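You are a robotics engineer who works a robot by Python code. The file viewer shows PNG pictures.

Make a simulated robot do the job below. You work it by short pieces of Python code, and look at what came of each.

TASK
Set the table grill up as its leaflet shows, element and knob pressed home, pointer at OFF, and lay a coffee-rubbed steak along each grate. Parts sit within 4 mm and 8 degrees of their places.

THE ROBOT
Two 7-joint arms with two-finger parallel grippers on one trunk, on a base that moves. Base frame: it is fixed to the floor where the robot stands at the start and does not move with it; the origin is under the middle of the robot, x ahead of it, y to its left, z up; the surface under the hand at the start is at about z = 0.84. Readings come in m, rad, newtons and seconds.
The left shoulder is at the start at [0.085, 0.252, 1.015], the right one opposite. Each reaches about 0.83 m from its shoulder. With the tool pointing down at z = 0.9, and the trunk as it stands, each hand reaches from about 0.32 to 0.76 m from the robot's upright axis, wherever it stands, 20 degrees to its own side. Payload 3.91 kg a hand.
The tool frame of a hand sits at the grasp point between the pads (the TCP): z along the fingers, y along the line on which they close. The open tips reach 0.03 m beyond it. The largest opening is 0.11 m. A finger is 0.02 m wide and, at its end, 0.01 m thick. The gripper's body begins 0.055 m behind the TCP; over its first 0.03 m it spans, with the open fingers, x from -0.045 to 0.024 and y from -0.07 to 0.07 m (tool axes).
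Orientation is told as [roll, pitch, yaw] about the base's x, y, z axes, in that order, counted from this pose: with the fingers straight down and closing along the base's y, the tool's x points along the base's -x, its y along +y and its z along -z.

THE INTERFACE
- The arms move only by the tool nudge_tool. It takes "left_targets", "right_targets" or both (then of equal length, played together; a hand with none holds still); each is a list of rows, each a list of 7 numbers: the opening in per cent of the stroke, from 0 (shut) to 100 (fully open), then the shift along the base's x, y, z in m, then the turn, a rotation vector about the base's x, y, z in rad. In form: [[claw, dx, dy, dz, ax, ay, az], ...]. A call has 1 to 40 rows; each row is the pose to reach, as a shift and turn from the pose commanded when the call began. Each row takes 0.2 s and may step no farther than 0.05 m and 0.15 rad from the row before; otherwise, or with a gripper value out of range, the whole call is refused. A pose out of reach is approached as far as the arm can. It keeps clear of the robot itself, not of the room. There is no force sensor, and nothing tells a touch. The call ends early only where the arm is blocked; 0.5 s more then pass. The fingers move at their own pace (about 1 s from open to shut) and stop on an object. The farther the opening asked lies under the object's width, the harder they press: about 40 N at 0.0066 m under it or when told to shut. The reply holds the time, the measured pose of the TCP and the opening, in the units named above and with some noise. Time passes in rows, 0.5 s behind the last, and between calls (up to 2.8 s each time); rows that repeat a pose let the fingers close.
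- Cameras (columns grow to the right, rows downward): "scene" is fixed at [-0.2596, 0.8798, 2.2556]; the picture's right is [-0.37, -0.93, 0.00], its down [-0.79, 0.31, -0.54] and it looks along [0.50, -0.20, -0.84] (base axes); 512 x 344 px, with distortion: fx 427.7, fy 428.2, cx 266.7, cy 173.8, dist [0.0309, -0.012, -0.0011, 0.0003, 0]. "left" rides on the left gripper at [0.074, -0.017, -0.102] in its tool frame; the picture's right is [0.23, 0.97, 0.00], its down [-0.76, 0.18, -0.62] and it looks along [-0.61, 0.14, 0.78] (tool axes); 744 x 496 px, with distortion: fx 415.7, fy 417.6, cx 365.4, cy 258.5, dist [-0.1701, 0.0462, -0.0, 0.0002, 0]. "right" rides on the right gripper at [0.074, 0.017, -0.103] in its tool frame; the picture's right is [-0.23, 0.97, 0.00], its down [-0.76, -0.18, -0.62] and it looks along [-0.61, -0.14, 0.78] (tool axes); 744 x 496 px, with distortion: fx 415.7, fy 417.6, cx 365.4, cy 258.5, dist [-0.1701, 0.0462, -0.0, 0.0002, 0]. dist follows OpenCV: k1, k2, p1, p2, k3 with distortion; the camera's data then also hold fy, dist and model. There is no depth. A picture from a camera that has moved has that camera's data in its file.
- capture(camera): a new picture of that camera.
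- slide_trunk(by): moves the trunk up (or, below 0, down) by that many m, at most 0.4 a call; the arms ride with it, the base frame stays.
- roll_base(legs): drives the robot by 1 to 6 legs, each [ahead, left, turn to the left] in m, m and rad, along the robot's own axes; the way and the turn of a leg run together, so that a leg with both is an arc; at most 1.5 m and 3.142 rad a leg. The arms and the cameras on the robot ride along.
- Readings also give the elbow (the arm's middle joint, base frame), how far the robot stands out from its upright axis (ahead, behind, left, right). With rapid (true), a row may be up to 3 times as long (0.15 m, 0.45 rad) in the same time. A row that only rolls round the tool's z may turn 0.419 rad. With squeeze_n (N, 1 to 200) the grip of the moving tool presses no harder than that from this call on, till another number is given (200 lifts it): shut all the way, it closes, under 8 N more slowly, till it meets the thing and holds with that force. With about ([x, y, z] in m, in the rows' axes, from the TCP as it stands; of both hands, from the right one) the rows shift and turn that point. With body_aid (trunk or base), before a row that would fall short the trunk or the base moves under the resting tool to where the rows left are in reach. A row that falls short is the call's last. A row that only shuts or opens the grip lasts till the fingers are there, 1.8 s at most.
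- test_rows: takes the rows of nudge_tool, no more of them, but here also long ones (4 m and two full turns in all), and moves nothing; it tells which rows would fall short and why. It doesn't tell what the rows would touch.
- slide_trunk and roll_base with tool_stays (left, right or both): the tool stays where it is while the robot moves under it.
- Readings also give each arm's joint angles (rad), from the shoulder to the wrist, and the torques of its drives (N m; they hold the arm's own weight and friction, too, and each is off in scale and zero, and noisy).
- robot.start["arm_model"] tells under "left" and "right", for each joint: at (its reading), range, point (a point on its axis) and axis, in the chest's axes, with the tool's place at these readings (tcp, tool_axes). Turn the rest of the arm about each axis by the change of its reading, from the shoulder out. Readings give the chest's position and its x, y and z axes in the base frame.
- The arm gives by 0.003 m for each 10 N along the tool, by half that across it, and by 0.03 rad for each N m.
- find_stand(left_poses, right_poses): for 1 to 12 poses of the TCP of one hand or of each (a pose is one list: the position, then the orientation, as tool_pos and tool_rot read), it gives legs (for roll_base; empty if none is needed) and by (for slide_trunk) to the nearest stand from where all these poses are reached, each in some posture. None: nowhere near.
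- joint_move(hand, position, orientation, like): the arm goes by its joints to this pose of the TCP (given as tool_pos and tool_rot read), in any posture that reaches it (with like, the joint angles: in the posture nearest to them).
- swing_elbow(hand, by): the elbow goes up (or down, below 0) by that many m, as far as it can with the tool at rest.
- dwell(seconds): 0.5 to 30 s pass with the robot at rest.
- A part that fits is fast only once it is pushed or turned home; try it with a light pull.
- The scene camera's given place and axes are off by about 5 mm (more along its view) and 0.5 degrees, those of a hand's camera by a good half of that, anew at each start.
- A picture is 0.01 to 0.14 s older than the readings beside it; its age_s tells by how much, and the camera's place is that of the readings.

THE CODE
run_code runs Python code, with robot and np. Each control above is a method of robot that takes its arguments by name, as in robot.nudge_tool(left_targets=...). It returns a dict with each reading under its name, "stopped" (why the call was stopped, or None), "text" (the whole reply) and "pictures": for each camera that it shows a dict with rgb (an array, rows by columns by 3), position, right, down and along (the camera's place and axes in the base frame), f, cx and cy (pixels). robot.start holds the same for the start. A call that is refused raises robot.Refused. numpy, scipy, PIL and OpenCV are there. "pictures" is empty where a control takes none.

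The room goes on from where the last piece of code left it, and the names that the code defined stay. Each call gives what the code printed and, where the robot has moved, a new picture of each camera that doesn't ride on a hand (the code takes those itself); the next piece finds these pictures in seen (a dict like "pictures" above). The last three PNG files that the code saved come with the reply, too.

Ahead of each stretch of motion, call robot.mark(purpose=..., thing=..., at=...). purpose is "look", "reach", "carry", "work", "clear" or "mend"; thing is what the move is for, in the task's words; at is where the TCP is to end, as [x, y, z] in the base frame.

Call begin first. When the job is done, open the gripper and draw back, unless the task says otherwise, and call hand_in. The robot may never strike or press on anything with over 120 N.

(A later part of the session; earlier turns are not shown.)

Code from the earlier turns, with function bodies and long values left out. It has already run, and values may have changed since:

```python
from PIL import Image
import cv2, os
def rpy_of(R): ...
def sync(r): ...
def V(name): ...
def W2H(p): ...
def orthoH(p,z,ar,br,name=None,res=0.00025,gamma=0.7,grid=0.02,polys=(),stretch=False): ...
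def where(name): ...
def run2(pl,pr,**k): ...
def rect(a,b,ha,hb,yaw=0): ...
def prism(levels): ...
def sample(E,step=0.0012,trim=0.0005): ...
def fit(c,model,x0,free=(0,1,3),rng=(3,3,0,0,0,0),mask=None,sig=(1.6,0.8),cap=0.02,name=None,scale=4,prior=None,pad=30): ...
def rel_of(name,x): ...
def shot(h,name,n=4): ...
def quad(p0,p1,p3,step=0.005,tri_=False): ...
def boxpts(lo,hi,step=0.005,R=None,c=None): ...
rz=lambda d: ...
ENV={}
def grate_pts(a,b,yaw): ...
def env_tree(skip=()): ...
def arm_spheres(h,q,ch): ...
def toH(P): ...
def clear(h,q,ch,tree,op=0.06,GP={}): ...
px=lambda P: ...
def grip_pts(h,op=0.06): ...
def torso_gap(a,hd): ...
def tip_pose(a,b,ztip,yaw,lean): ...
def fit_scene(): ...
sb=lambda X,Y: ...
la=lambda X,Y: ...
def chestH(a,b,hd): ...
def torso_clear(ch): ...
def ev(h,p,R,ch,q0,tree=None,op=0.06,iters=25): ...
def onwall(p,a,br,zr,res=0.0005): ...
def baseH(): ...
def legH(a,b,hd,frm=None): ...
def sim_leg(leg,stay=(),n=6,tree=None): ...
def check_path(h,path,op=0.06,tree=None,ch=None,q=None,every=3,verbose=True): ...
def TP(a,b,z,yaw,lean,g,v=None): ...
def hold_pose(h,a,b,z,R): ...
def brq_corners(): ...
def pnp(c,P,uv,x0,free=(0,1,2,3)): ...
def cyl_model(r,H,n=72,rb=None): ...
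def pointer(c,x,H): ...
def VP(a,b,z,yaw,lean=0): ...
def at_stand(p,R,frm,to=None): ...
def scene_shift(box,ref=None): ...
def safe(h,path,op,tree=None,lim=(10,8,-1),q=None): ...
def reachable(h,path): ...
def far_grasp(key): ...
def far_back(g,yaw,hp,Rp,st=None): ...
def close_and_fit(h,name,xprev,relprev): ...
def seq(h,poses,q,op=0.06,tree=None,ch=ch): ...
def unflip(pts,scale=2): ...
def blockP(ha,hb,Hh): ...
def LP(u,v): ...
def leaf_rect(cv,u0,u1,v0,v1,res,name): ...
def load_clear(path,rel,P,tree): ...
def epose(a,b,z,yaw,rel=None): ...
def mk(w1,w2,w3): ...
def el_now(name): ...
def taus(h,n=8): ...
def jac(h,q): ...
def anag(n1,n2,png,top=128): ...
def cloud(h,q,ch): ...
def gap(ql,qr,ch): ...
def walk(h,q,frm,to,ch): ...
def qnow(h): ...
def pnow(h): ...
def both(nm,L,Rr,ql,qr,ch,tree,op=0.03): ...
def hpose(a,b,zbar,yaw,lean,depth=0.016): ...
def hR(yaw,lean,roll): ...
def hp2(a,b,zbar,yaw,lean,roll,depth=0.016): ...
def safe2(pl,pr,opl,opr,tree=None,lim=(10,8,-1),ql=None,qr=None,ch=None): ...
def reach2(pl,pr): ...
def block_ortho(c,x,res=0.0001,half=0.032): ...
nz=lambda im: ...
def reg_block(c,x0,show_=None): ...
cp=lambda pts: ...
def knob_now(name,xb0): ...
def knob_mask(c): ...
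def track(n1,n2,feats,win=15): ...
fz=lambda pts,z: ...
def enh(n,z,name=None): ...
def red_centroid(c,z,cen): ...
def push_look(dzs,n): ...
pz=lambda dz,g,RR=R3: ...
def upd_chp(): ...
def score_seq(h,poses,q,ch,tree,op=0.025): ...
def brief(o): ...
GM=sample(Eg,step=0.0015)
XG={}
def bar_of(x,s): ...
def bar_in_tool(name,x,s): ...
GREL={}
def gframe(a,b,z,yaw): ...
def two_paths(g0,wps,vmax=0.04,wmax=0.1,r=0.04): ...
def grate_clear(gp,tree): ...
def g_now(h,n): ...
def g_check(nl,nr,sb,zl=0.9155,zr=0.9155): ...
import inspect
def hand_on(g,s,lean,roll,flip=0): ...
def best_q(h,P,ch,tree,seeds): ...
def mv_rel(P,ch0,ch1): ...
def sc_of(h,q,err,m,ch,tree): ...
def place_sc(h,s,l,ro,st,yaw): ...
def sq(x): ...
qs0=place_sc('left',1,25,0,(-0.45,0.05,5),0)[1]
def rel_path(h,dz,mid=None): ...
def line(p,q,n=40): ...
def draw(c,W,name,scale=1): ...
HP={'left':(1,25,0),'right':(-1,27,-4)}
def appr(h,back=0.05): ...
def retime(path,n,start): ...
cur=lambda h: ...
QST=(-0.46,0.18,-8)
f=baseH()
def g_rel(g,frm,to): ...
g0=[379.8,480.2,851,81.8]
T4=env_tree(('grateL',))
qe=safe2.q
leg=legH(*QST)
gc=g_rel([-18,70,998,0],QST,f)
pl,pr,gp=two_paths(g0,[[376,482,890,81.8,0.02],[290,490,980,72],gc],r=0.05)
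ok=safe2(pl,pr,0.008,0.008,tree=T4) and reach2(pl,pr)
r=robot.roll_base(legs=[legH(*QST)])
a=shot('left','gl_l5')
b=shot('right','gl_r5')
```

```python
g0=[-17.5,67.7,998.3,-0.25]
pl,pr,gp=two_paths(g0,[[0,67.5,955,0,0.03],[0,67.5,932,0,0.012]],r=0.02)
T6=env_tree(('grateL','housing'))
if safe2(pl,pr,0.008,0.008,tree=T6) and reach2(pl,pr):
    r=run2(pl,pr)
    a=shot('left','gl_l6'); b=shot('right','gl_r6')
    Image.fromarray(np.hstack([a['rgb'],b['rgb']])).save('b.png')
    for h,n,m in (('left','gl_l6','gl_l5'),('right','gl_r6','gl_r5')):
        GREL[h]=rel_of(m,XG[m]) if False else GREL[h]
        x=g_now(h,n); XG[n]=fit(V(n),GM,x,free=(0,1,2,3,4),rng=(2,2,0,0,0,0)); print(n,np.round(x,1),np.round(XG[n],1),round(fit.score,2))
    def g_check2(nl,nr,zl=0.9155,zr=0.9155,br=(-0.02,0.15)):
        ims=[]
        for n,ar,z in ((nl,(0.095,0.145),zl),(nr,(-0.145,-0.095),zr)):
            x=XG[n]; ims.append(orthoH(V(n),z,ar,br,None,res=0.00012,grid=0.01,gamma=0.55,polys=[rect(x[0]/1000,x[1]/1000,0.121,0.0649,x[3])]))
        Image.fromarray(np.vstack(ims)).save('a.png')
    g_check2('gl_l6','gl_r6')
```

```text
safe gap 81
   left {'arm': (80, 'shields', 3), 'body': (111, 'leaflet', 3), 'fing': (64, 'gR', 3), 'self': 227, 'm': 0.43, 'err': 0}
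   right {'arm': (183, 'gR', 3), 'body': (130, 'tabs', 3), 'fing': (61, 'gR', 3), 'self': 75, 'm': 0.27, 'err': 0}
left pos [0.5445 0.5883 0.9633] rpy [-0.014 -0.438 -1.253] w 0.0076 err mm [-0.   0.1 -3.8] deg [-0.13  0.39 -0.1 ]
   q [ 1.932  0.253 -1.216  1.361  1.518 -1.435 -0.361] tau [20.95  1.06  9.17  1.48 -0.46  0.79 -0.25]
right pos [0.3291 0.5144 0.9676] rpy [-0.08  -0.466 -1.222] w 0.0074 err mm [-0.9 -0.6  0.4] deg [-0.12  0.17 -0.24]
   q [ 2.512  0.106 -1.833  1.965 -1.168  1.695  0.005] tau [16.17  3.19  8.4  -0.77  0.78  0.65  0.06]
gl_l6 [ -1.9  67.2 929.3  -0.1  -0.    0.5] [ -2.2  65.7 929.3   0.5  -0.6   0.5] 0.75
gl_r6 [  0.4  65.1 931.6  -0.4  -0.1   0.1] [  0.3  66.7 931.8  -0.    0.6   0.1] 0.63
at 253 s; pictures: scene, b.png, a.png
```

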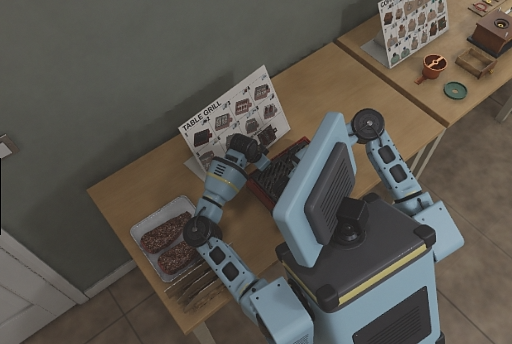

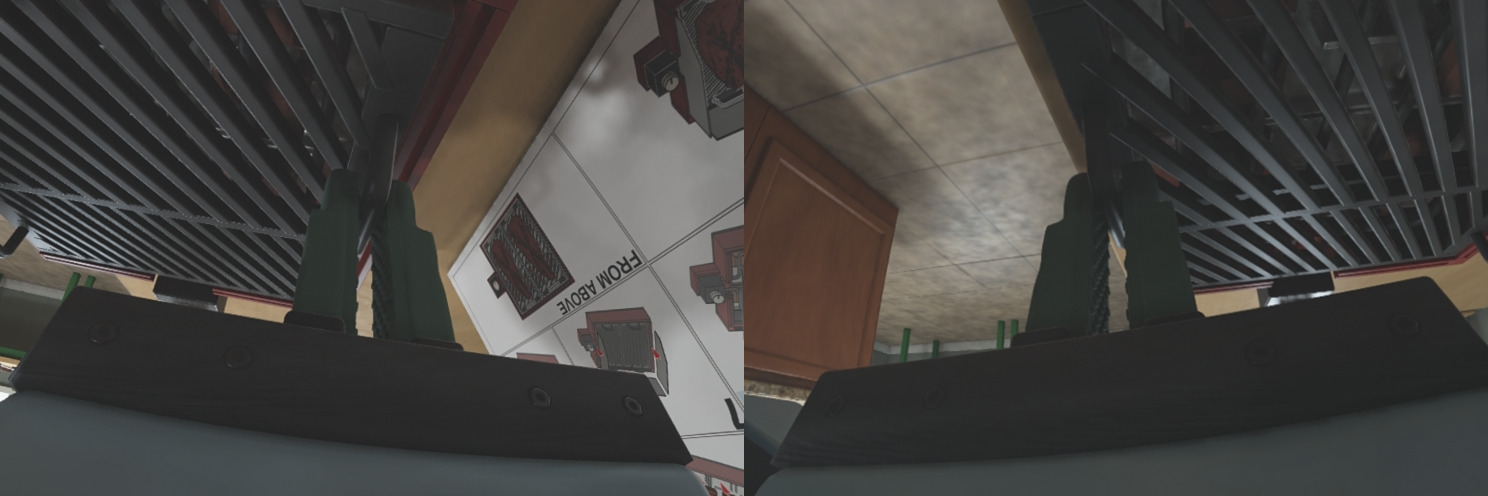

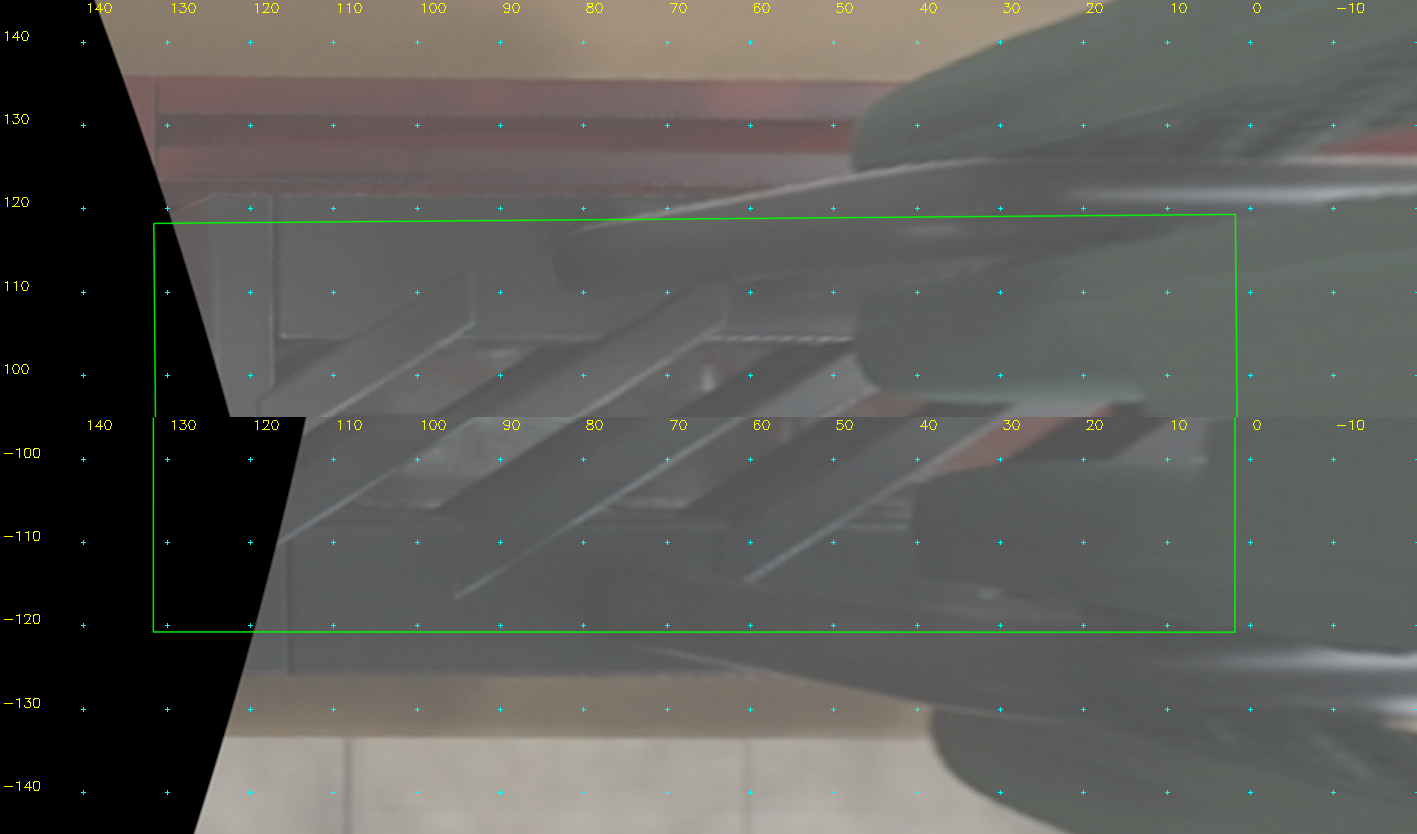

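```python
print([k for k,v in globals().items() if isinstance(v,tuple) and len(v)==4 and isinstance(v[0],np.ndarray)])
for n in ('gl_l6','gl_r6'): print(n,np.round(W2H(V(n)['position'])*1000,1))
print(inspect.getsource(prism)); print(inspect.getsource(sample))
i1=orthoH(V('gl_l6'),0.9155,(-0.16,0.16),(-0.2,0.16),None,res=0.0005,grid=0.02,gamma=0.55,polys=[rect(0,0,0.136,0.1475,0)])
i2=orthoH(V('gl_r6'),0.9155,(-0.16,0.16),(-0.2,0.16),None,res=0.0005,grid=0.02,gamma=0.55,polys=[rect(0,0,0.136,0.1475,0)])
Image.fromarray(np.hstack([i1,i2])).save('a.png')
```

```text
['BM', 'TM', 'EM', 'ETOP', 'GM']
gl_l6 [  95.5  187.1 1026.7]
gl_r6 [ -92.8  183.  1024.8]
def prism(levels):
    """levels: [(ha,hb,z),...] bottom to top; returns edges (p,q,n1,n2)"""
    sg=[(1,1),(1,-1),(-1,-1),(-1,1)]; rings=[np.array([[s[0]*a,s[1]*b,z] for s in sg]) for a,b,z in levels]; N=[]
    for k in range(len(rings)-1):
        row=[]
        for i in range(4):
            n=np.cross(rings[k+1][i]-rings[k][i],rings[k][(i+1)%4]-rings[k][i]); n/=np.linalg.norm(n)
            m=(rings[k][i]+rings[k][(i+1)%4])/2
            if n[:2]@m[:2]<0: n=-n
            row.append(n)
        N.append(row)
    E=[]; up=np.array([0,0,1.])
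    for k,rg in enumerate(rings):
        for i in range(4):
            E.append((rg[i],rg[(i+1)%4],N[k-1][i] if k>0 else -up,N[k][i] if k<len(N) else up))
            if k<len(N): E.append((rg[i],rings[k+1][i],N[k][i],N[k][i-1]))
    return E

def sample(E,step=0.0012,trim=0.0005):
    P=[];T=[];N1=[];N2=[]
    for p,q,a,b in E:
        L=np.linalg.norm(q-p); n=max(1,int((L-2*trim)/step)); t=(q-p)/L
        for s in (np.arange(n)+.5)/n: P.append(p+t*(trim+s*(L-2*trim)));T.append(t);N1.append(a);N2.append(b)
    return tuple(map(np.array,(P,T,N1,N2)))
at 253 s; pictures: a.png
```

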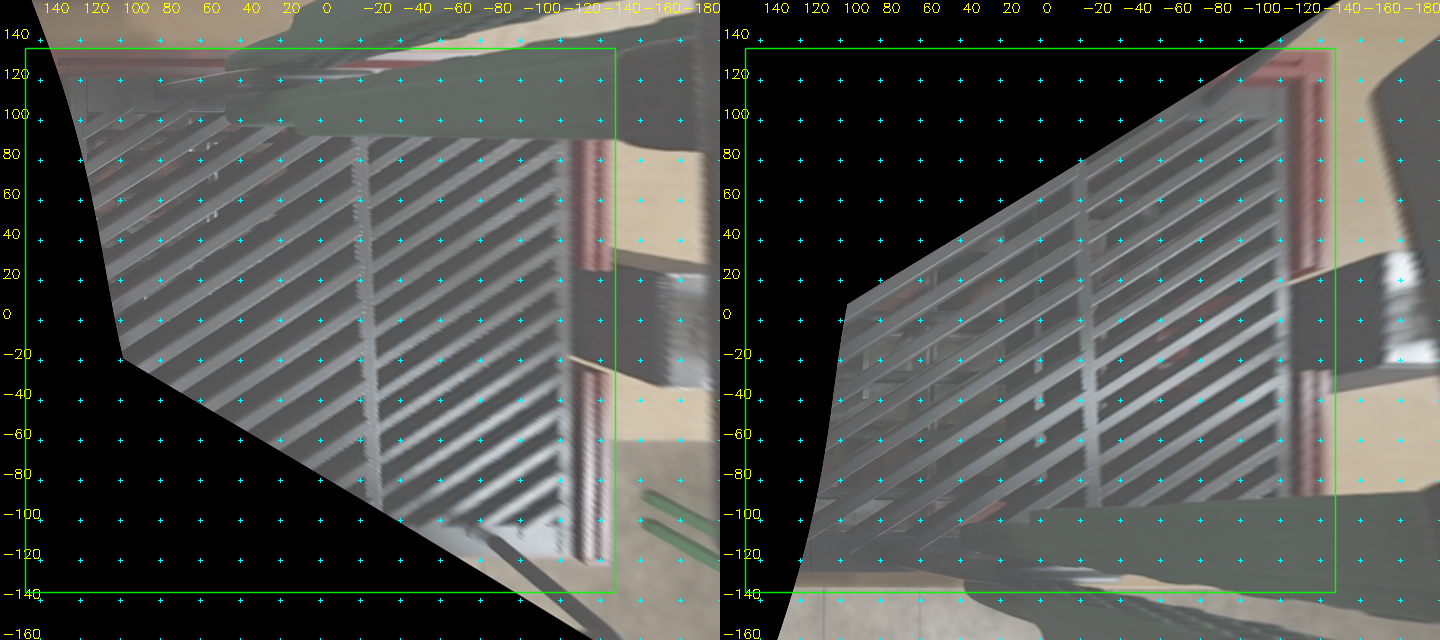

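```python
print(np.round(W2H(V('gr_r9')['position'])*1000,1))
orthoH(V('gr_r9'),0.9155,(0.095,0.145),(-0.16,-0.08),'b.png',res=0.00008,grid=0.005,gamma=0.55)
up=np.array([0,0,1.]); E=[]
def e(p,q): E.append((np.array(list(p)+[0.])/1000,np.array(list(q)+[0.])/1000,up,up))
for a_ in (136,131.45,127.55,123.5): e((a_,-130),(a_,130))
for b_ in (-147.5,-142.95,-139.05,-135):
    e((-118,b_),(-28,b_)); e((28,b_),(118,b_))
for a_ in (-26,26): e((a_,-147),(a_,-135.5))
e((136,-147),(136,-131))
RIM=sample(E,step=0.001)
for n in ('gl_l6','gl_r6'):
    x=fit(V(n),RIM,[0,0,915.5,0],free=(0,1,3),rng=(3,3,0,0,0,0),name='a.png' if n=='gl_l6' else 'c.png',scale=2); print(n,np.round(x,1),round(fit.score,2))
```

```text
[  97.8  -43.6 1131.7]
gl_l6 [ -1.2   1.7 915.5  -0.4   0.    0. ] 0.89
gl_r6 [ -4.   -6.7 915.5   1.2   0.    0. ] 0.95
at 253 s; pictures: b.png, a.png, c.png
```

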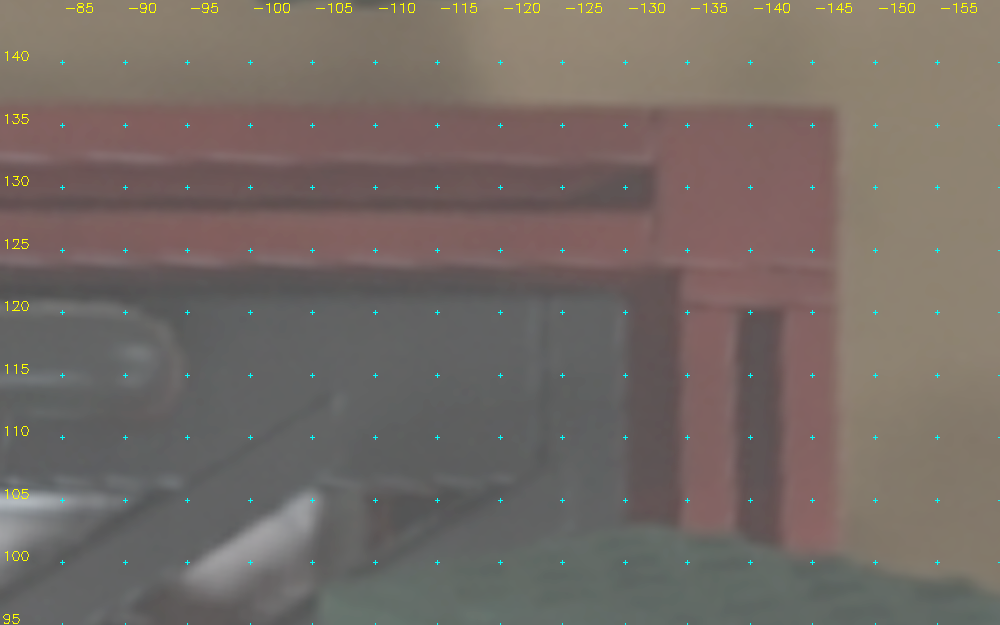

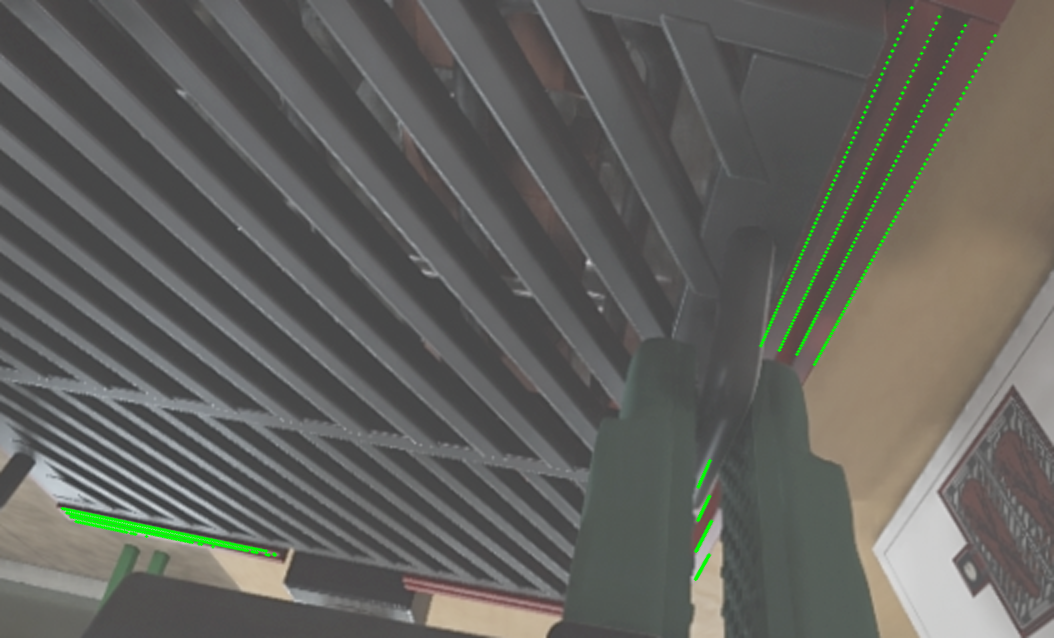

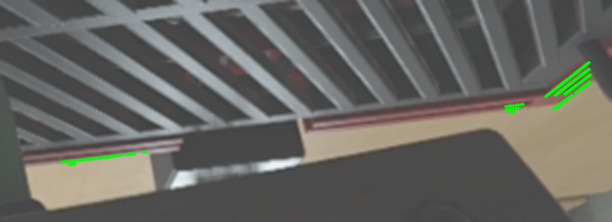

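```python
g0=[-2.3,68.4,931,0.55]
pl,pr,gp=two_paths(g0,[[0,67.2,930,0,0.002],[0,67.2,921,0,0.004]],r=0.0005)
pr=[(p+np.array([0,0,-0.002*(i+1)/len(pr)]),R,g) for i,(p,R,g) in enumerate(pr)]
print(len(pl)); r=run2(pl,pr)
a=shot('left','gl_l7'); b=shot('right','gl_r7')
Image.fromarray(np.hstack([a['rgb'],b['rgb']])).save('b.png')
for h,n in (('left','gl_l7'),('right','gl_r7')):
    x=g_now(h,n); XG[n]=fit(V(n),GM,x,free=(0,1,2,3,4),rng=(2,2,0,0,0,0)); print(n,np.round(x,1),np.round(XG[n],1),round(fit.score,2))
g_check2('gl_l7','gl_r7')
```

```text
4
left pos [0.5474 0.5856 0.9587] rpy [-0.002 -0.45  -1.268] w 0.0076 err mm [-0.1 -1.1  1.6] deg [-0.59 -0.4  -0.12]
   q [ 1.92   0.25  -1.216  1.351  1.508 -1.419 -0.386] tau [17.8   0.74  7.62  0.82 -0.37  0.26 -0.08]
right pos [0.3321 0.5167 0.9572] rpy [-0.072 -0.477 -1.232] w 0.0074 err mm [-0.2  1.1  2. ] deg [-0.58 -0.42 -0.05]
   q [ 2.492  0.091 -1.854  1.953 -1.19   1.686  0.017] tau [15.32  2.48  7.57 -1.09  0.37 -0.01 -0.39]
gl_l7 [  2.   67.5 924.4  -0.6  -0.7  -0.1] [  2.1  67.6 924.2  -1.   -1.2  -0.1] 0.79
gl_r7 [  1.5  64.2 921.2  -1.   -0.7  -0.2] [  1.7  63.1 919.9  -0.7  -1.8  -0.2] 0.67
at 255 s; pictures: scene, b.png, a.png
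```

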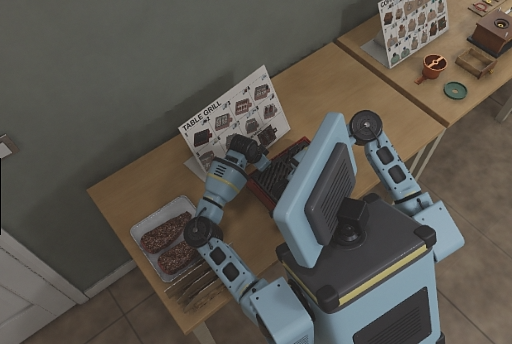

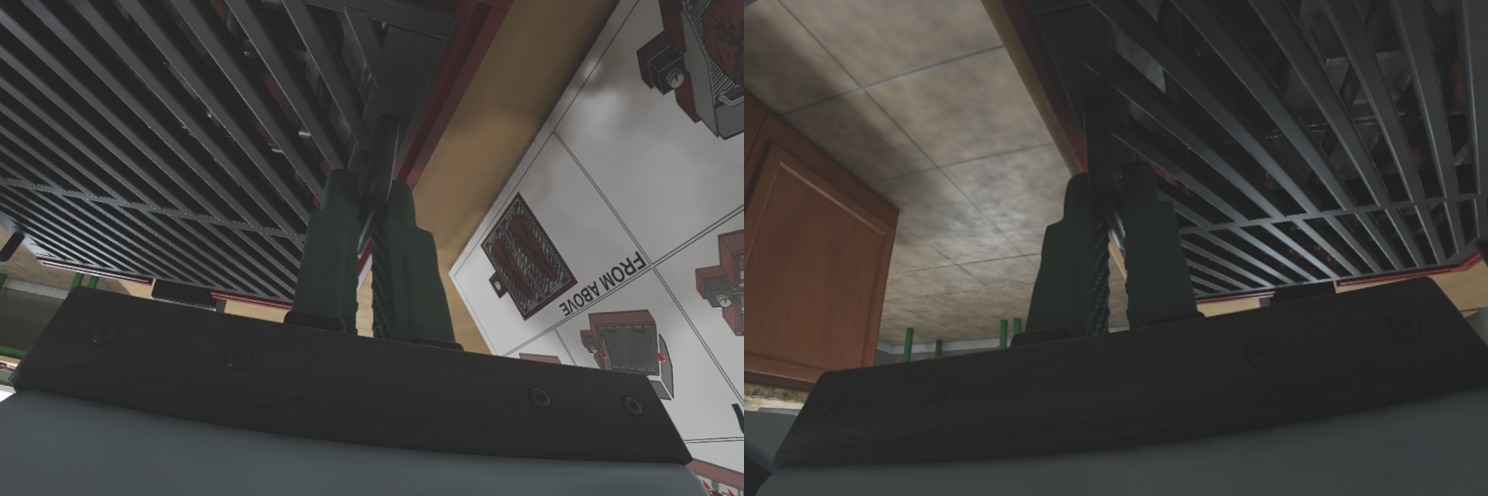

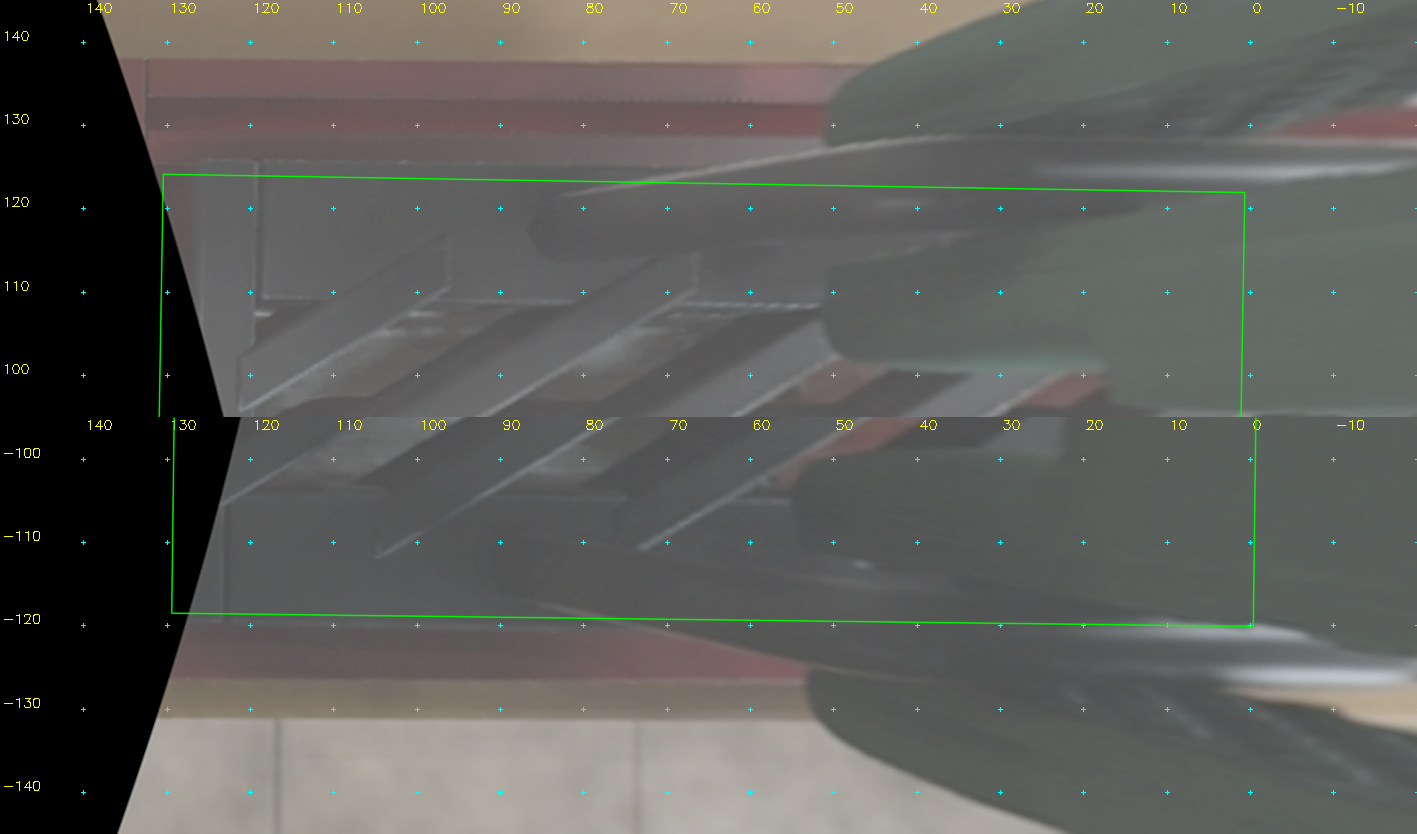

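```python
a=shot('left','gl_l7',8); b=shot('right','gl_r7',8)
def br(im,g=0.55): return (np.clip(im/255.,0,1)**g*255).astype(np.uint8)
A=cv2.resize(br(a['rgb'][130:330,0:340]),None,fx=4,fy=4,interpolation=cv2.INTER_CUBIC); B=cv2.resize(br(b['rgb'][140:320,404:744]),None,fx=4,fy=4,interpolation=cv2.INTER_CUBIC)
Image.fromarray(A).save('a.png'); Image.fromarray(B).save('b.png')
i1=orthoH(V('gl_l7'),0.915,(-0.16,0.16),(-0.2,0.16),None,res=0.0005,grid=0.02,gamma=0.55,polys=[rect(0,0,0.136,0.1475,0)])
i2=orthoH(V('gl_r7'),0.915,(-0.16,0.16),(-0.2,0.16),None,res=0.0005,grid=0.02,gamma=0.55,polys=[rect(0,0,0.136,0.1475,0)])
Image.fromarray(np.hstack([i1,i2])).save('c.png')
for n in ('gl_l7','gl_r7'): print(n,np.round(W2H(V(n)['position'])*1000,1)); where(n)
```

```text
gl_l7 [  99.6  187.6 1021.4]
gl_l7 tool(cam) H [115.8  75.5 962.5] rpy [ -0.1  -25.69 -90.71] minus reading [1.3 2.1 3.8] minus cmd [0.9 1.  5.4]
gl_r7 [ -90.9  184.  1012.7]
gl_r7 tool(cam) H [-111.1   74.7  958.3] rpy [ -4.18 -27.38 -88.67] minus reading [0.5 0.3 1.1] minus cmd [0.6 1.4 3.1]
at 255 s; pictures: a.png, b.png, c.png
```

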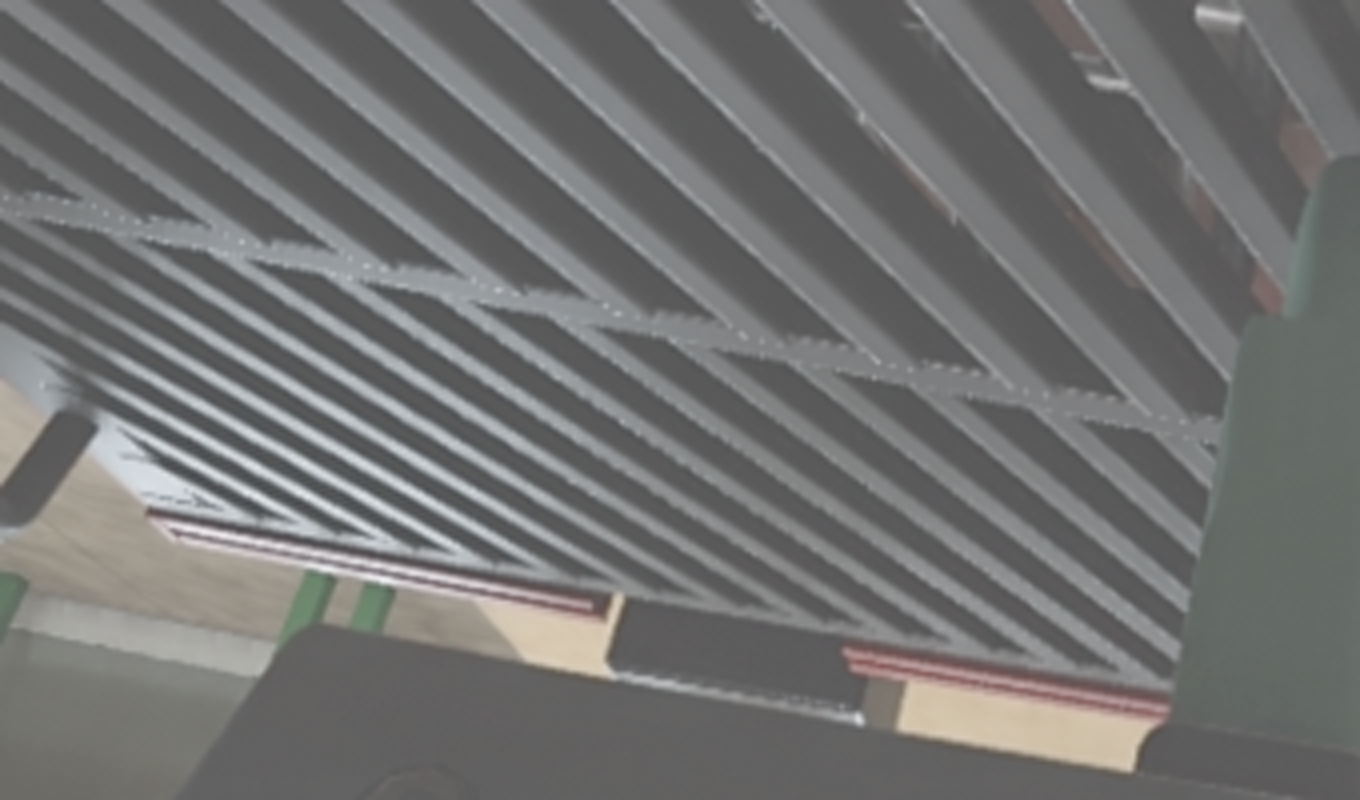

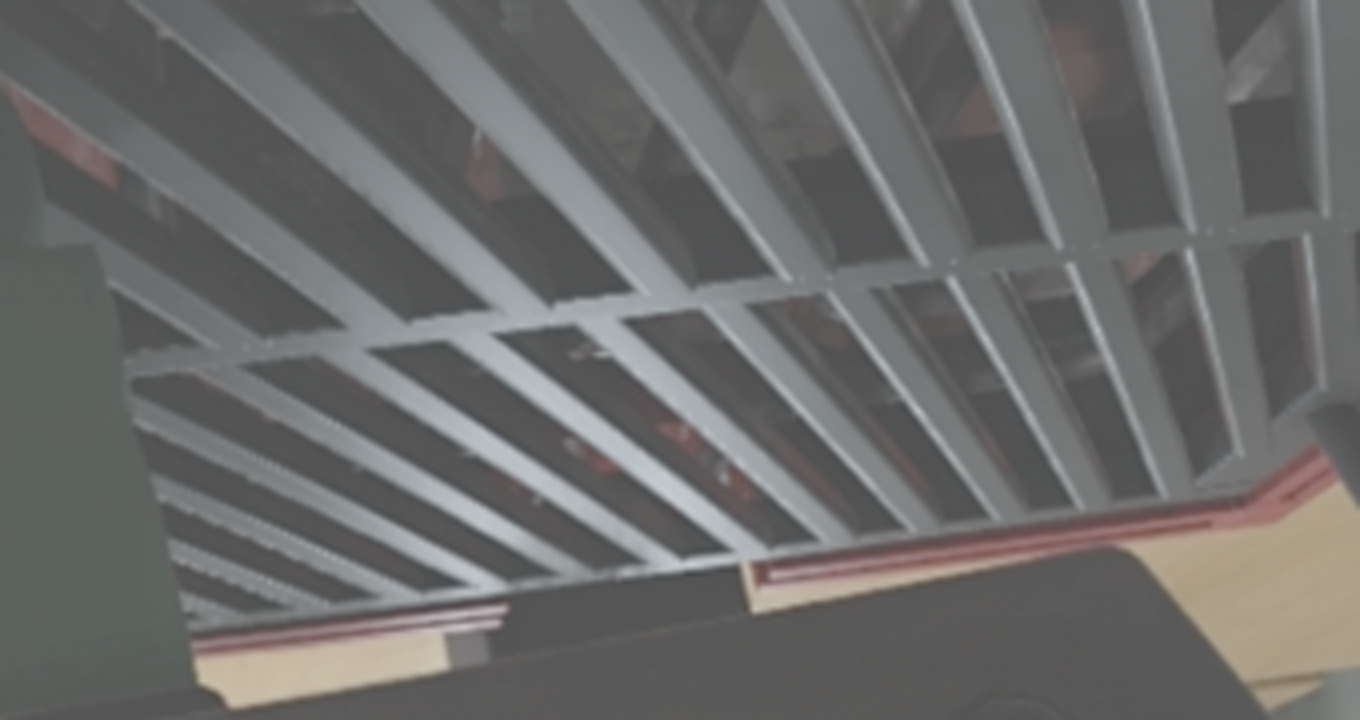

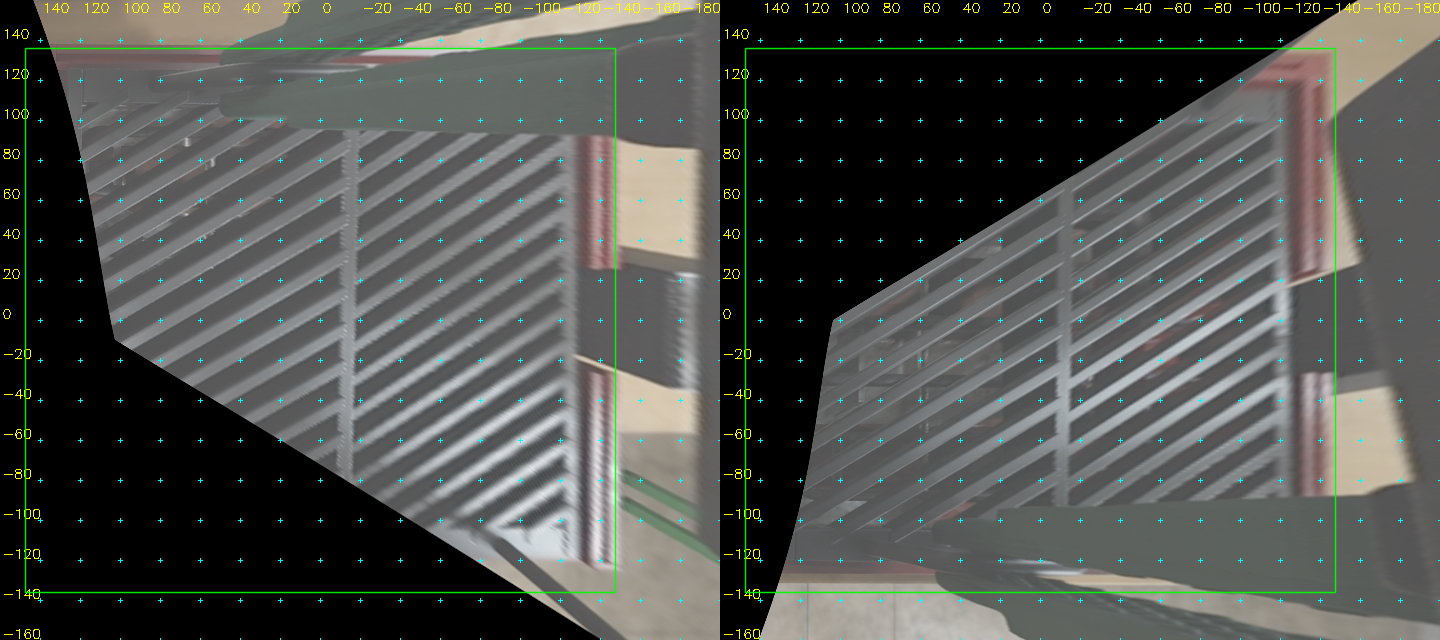

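```python
g0=[0.5,65.1,921,-0.3]
pl,pr,gp=two_paths(g0,[[0,67.2,921.5,0,0.0012],[0,67.2,918.5,0,0.0015]],r=0.0002)
print(len(pl)); r=run2(pl,pr)
a=shot('left','gl_l8'); b=shot('right','gl_r8')
for h,n in (('left','gl_l8'),('right','gl_r8')):
    x=g_now(h,n); XG[n]=fit(V(n),GM,x,free=(0,1,2,3,4),rng=(2,2,0,0,0,0)); print(n,np.round(x,1),np.round(XG[n],1),round(fit.score,2),np.round(W2H(V(n)['position'])*1000,1))
g_check2('gl_l8','gl_r8')
def both_ortho(nl,nr,name='c.png'):
    Image.fromarray(np.hstack([orthoH(V(n),0.915,(-0.16,0.16),(-0.2,0.16),None,res=0.0005,grid=0.02,gamma=0.55,polys=[rect(0,0,0.136,0.1475,0)]) for n in (nl,nr)])).save(name)
both_ortho('gl_l8','gl_r8')
```

```text
4
left pos [0.5476 0.5895 0.9527] rpy [-0.008 -0.437 -1.255] w 0.0076 err mm [ 1.5  0.4 -1.9] deg [0.02 0.12 0.18]
   q [ 1.915  0.253 -1.223  1.356  1.503 -1.422 -0.375] tau [20.33 -0.58  8.88  2.17  0.24  0.79 -0.18]
right pos [0.3319 0.5174 0.9521] rpy [-0.079 -0.463 -1.224] w 0.0074 err mm [ 0.6  0.5 -0.6] deg [ 0.06  0.18 -0.08]
   q [ 2.482  0.096 -1.854  1.957 -1.197  1.676  0.01 ] tau [16.88  2.94  8.   -1.89  0.03  0.6  -0.05]
gl_l8 [  1.2  68.  918.3  -0.1  -0.    0.2] [  1.4  67.1 917.5  -0.3  -0.8   0.2] 0.83 [  98.2  187.8 1016.1]
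gl_r8 [  1.6  66.1 916.2  -0.6   0.1   0.1] [  1.7  66.1 916.5  -0.4   0.2   0.1] 0.72 [ -91.   184.  1009.9]
at 256 s; pictures: scene, a.png, c.png
```

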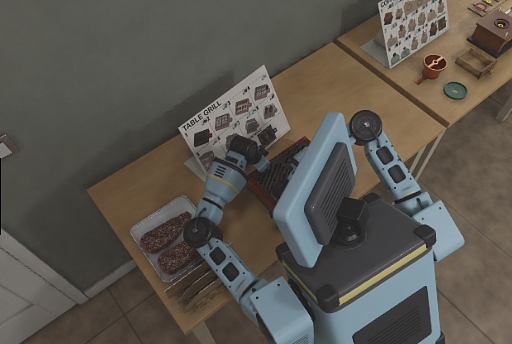

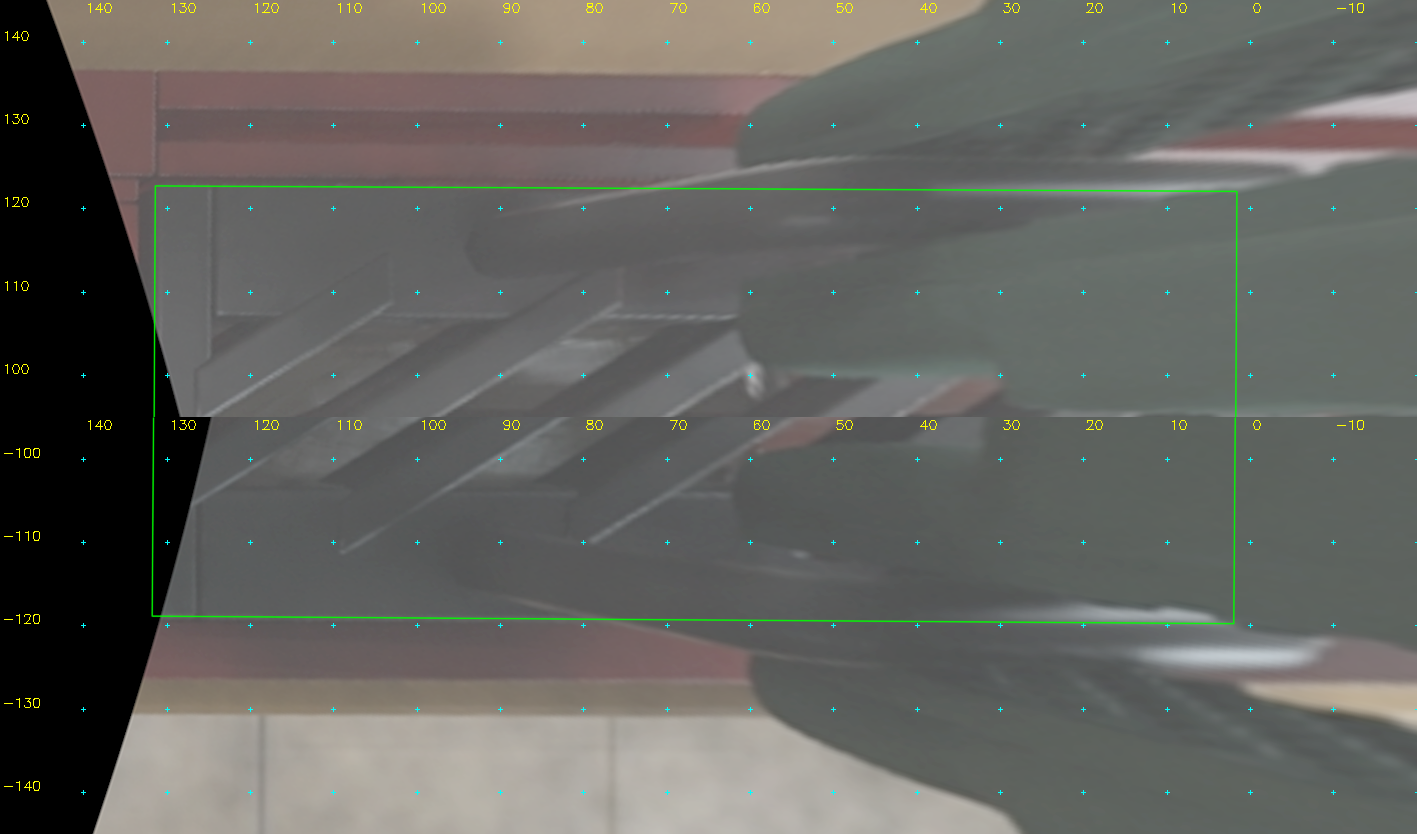

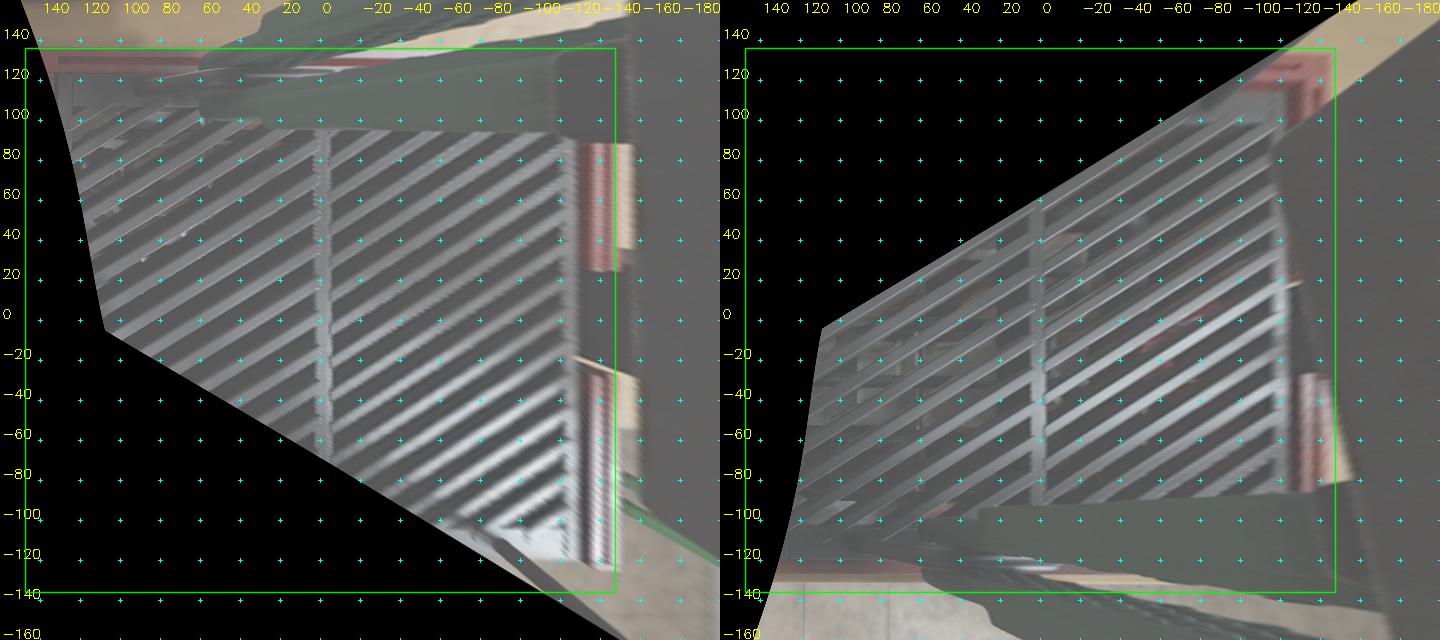

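```python
pl,pr,gp=two_paths([1,67,918,0],[[0,67.3,912.5,0,0.003]],r=0.0002)
pl=[(p+np.array([0,0,-0.001*(i+1)/len(pl)]),R,g) for i,(p,R,g) in enumerate(pl)]
r=run2(pl,pr)
a=shot('left','gl_l9'); b=shot('right','gl_r9')
for h,n in (('left','gl_l9'),('right','gl_r9')):
    x=g_now(h,n); XG[n]=fit(V(n),GM,x,free=(0,1,2,3,4),rng=(2,2,0,0,0,0)); print(n,np.round(x,1),np.round(XG[n],1),round(fit.score,2),np.round(W2H(V(n)['position'])*1000,1))
g_check2('gl_l9','gl_r9'); both_ortho('gl_l9','gl_r9')
```

```text
left pos [0.5461 0.5884 0.95  ] rpy [-0.004 -0.431 -1.259] w 0.0076 err mm [ 1.  -0.7  1.9] deg [0.41 0.02 0.05]
   q [ 1.908  0.255 -1.227  1.361  1.496 -1.417 -0.377] tau [17.87 -1.36  7.06  1.63  0.11  0.41  0.01]
right pos [0.3299 0.5184 0.9493] rpy [-0.07  -0.458 -1.232] w 0.0074 err mm [-0.4  1.5  2.1] deg [ 0.48 -0.16 -0.31]
   q [ 2.484  0.089 -1.869  1.962 -1.203  1.655  0.021] tau [14.6   2.73  7.91 -0.6   0.26  0.21 -0.16]
gl_l9 [  0.3  68.4 914.8  -0.2   0.2  -0. ] [  0.6  67.6 913.2  -0.6  -1.   -0. ] 0.87 [  97.2  187.5 1013.6]
gl_r9 [  0.8  67.5 912.8  -0.7   0.3  -0.2] [  1.1  69.4 914.   -0.5   0.7  -0.2] 0.82 [ -92.1  185.3 1006.3]
at 256 s; pictures: scene, a.png, c.png
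```

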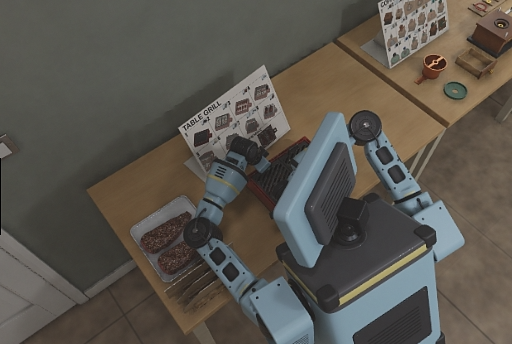

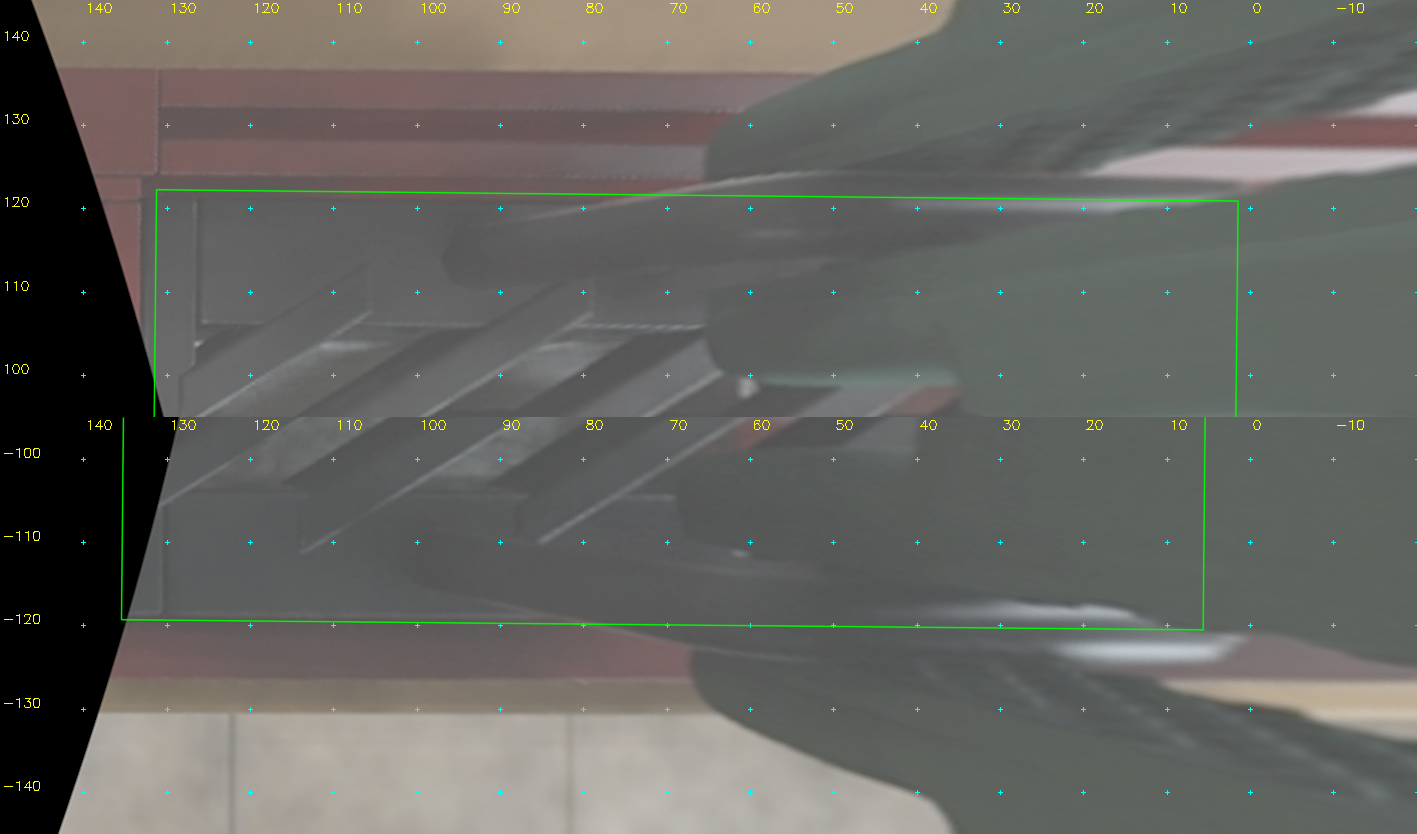

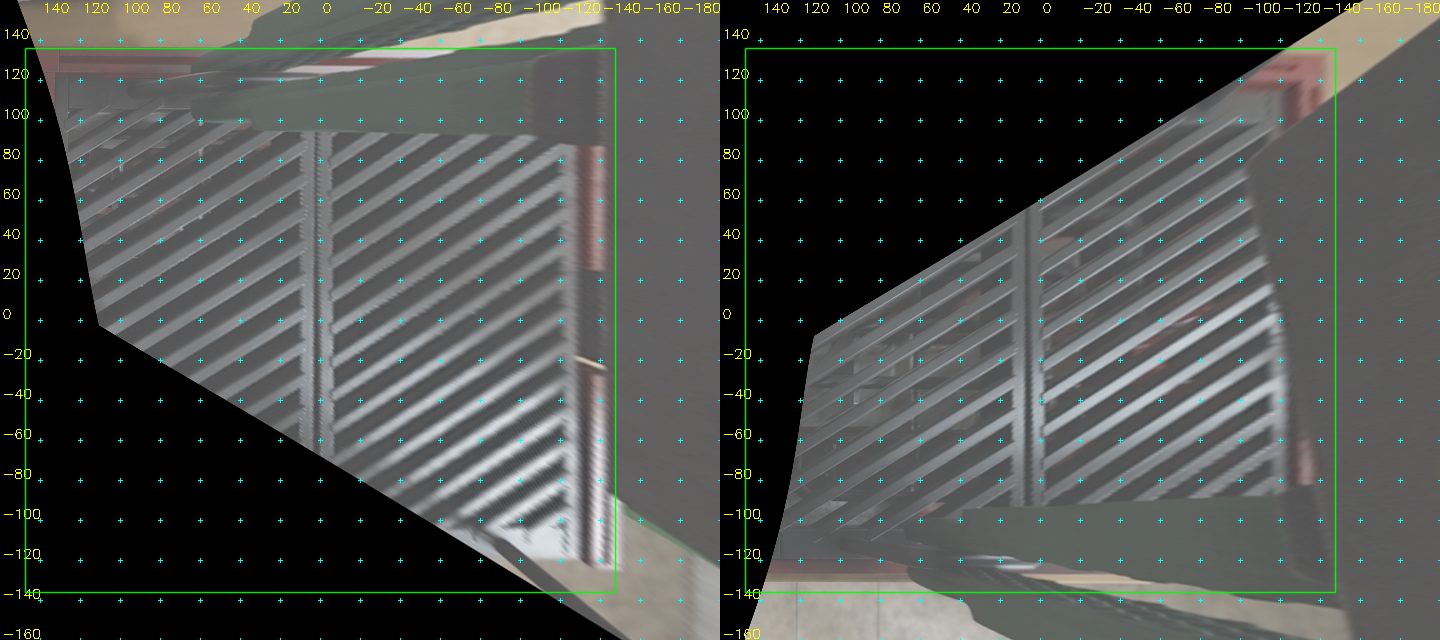

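```python
ENV.pop('grateL',None)
ENV['gL']=np.vstack([boxpts((-0.121,0.003,0.904),(0.121,0.133,0.915),0.008)]+[boxpts((s*0.1144-0.004,0.039,0.915),(s*0.1144+0.004,0.097,0.943),0.005) for s in (-1,1)])
TREE=env_tree(); Tn=env_tree(('shields','steaks'))
later3=[('rackB',VP(-0.046,0.485,0.93,-90)),('rack3',VP(-0.122,0.485,0.93,-90)),('up3',VP(-0.122,0.485,1.04,-90)),('shRu',VP(0,-0.141,1.05,0)),('shR',VP(0,-0.141,0.99,0)),('shB',VP(0.13,0,1.0,-90)),('shBu',VP(0.13,0,1.05,-90)),('shL',VP(0,0.141,1.0,0)),('st2',VP(0.16,0.48,0.875,-90)),('st2u',VP(0.16,0.48,1.0,-90)),('upR',VP(-0.02,-0.065,1.08,0)),('plR',VP(-0.02,-0.065,0.945,0))]
for st in [(-0.43,-0.03,0),(-0.43,-0.07,0),(-0.40,-0.07,0),(-0.43,-0.1,3),(-0.40,-0.12,5),(-0.43,-0.03,-8),(-0.45,-0.05,-5),(-0.42,0.0,-12),(-0.40,-0.05,-5),(-0.42,-0.07,-8)]:
    ch=chestH(*st); o=[score_seq('left',[P],qs0,ch,Tn)[0][0] for n,P in later3]
    print(st,torso_clear(ch),' '.join('%s:%d'%(n,sq(x)) for (n,_),x in zip(later3,o)))
def pose6(P): return [float(x) for x in P[0]]+[float(x) for x in rpy_of(P[1])]
fs=robot.find_stand(left_poses=[pose6(P) for _,P in later3]); print(fs['text'])
```

```text
(-0.43, -0.03, 0) (196, 203) rackB:99 rack3:99 up3:99 shRu:13 shR:14 shB:71 shBu:67 shL:99 st2:82 st2u:78 upR:59 plR:61
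(-0.43, -0.07, 0) (196, 203) rackB:99 rack3:99 up3:99 shRu:37 shR:39 shB:93 shBu:89 shL:99 st2:68 st2u:63 upR:83 plR:85
(-0.4, -0.07, 0) (170, 177) rackB:99 rack3:99 up3:99 shRu:39 shR:40 shB:99 shBu:99 shL:99 st2:87 st2u:83 upR:61 plR:85
(-0.43, -0.1, 3) (194, 195) rackB:99 rack3:99 up3:99 shRu:42 shR:43 shB:92 shBu:88 shL:99 st2:42 st2u:35 upR:88 plR:90
(-0.4, -0.12, 5) (168, 164) rackB:99 rack3:99 up3:99 shRu:48 shR:49 shB:99 shBu:98 shL:99 st2:51 st2u:45 upR:64 plR:95
(-0.43, -0.03, -8) (177, 183) rackB:99 rack3:99 up3:99 shRu:49 shR:50 shB:99 shBu:99 shL:99 st2:99 st2u:95 upR:93 plR:95
(-0.45, -0.05, -5) (202, 208) rackB:99 rack3:99 up3:99 shRu:46 shR:48 shB:99 shBu:99 shL:99 st2:74 st2u:70 upR:91 plR:94
(-0.42, 0.0, -12) (160, 165) rackB:99 rack3:99 up3:99 shRu:48 shR:50 shB:99 shBu:99 shL:93 st2:99 st2u:99 upR:89 plR:94
(-0.4, -0.05, -5) (158, 164) rackB:99 rack3:99 up3:99 shRu:48 shR:49 shB:99 shBu:99 shL:94 st2:99 st2u:99 upR:62 plR:93
(-0.42, -0.07, -8) (168, 174) rackB:99 rack3:99 up3:99 shRu:73 shR:74 shB:99 shBu:99 shL:99 st2:91 st2u:88 upR:78 plR:99
legs: [[0.0, -0.075, 0.0], [0.0, 0.0, -0.524]]
by: 0.0
at 256 s; pictures: scene
```

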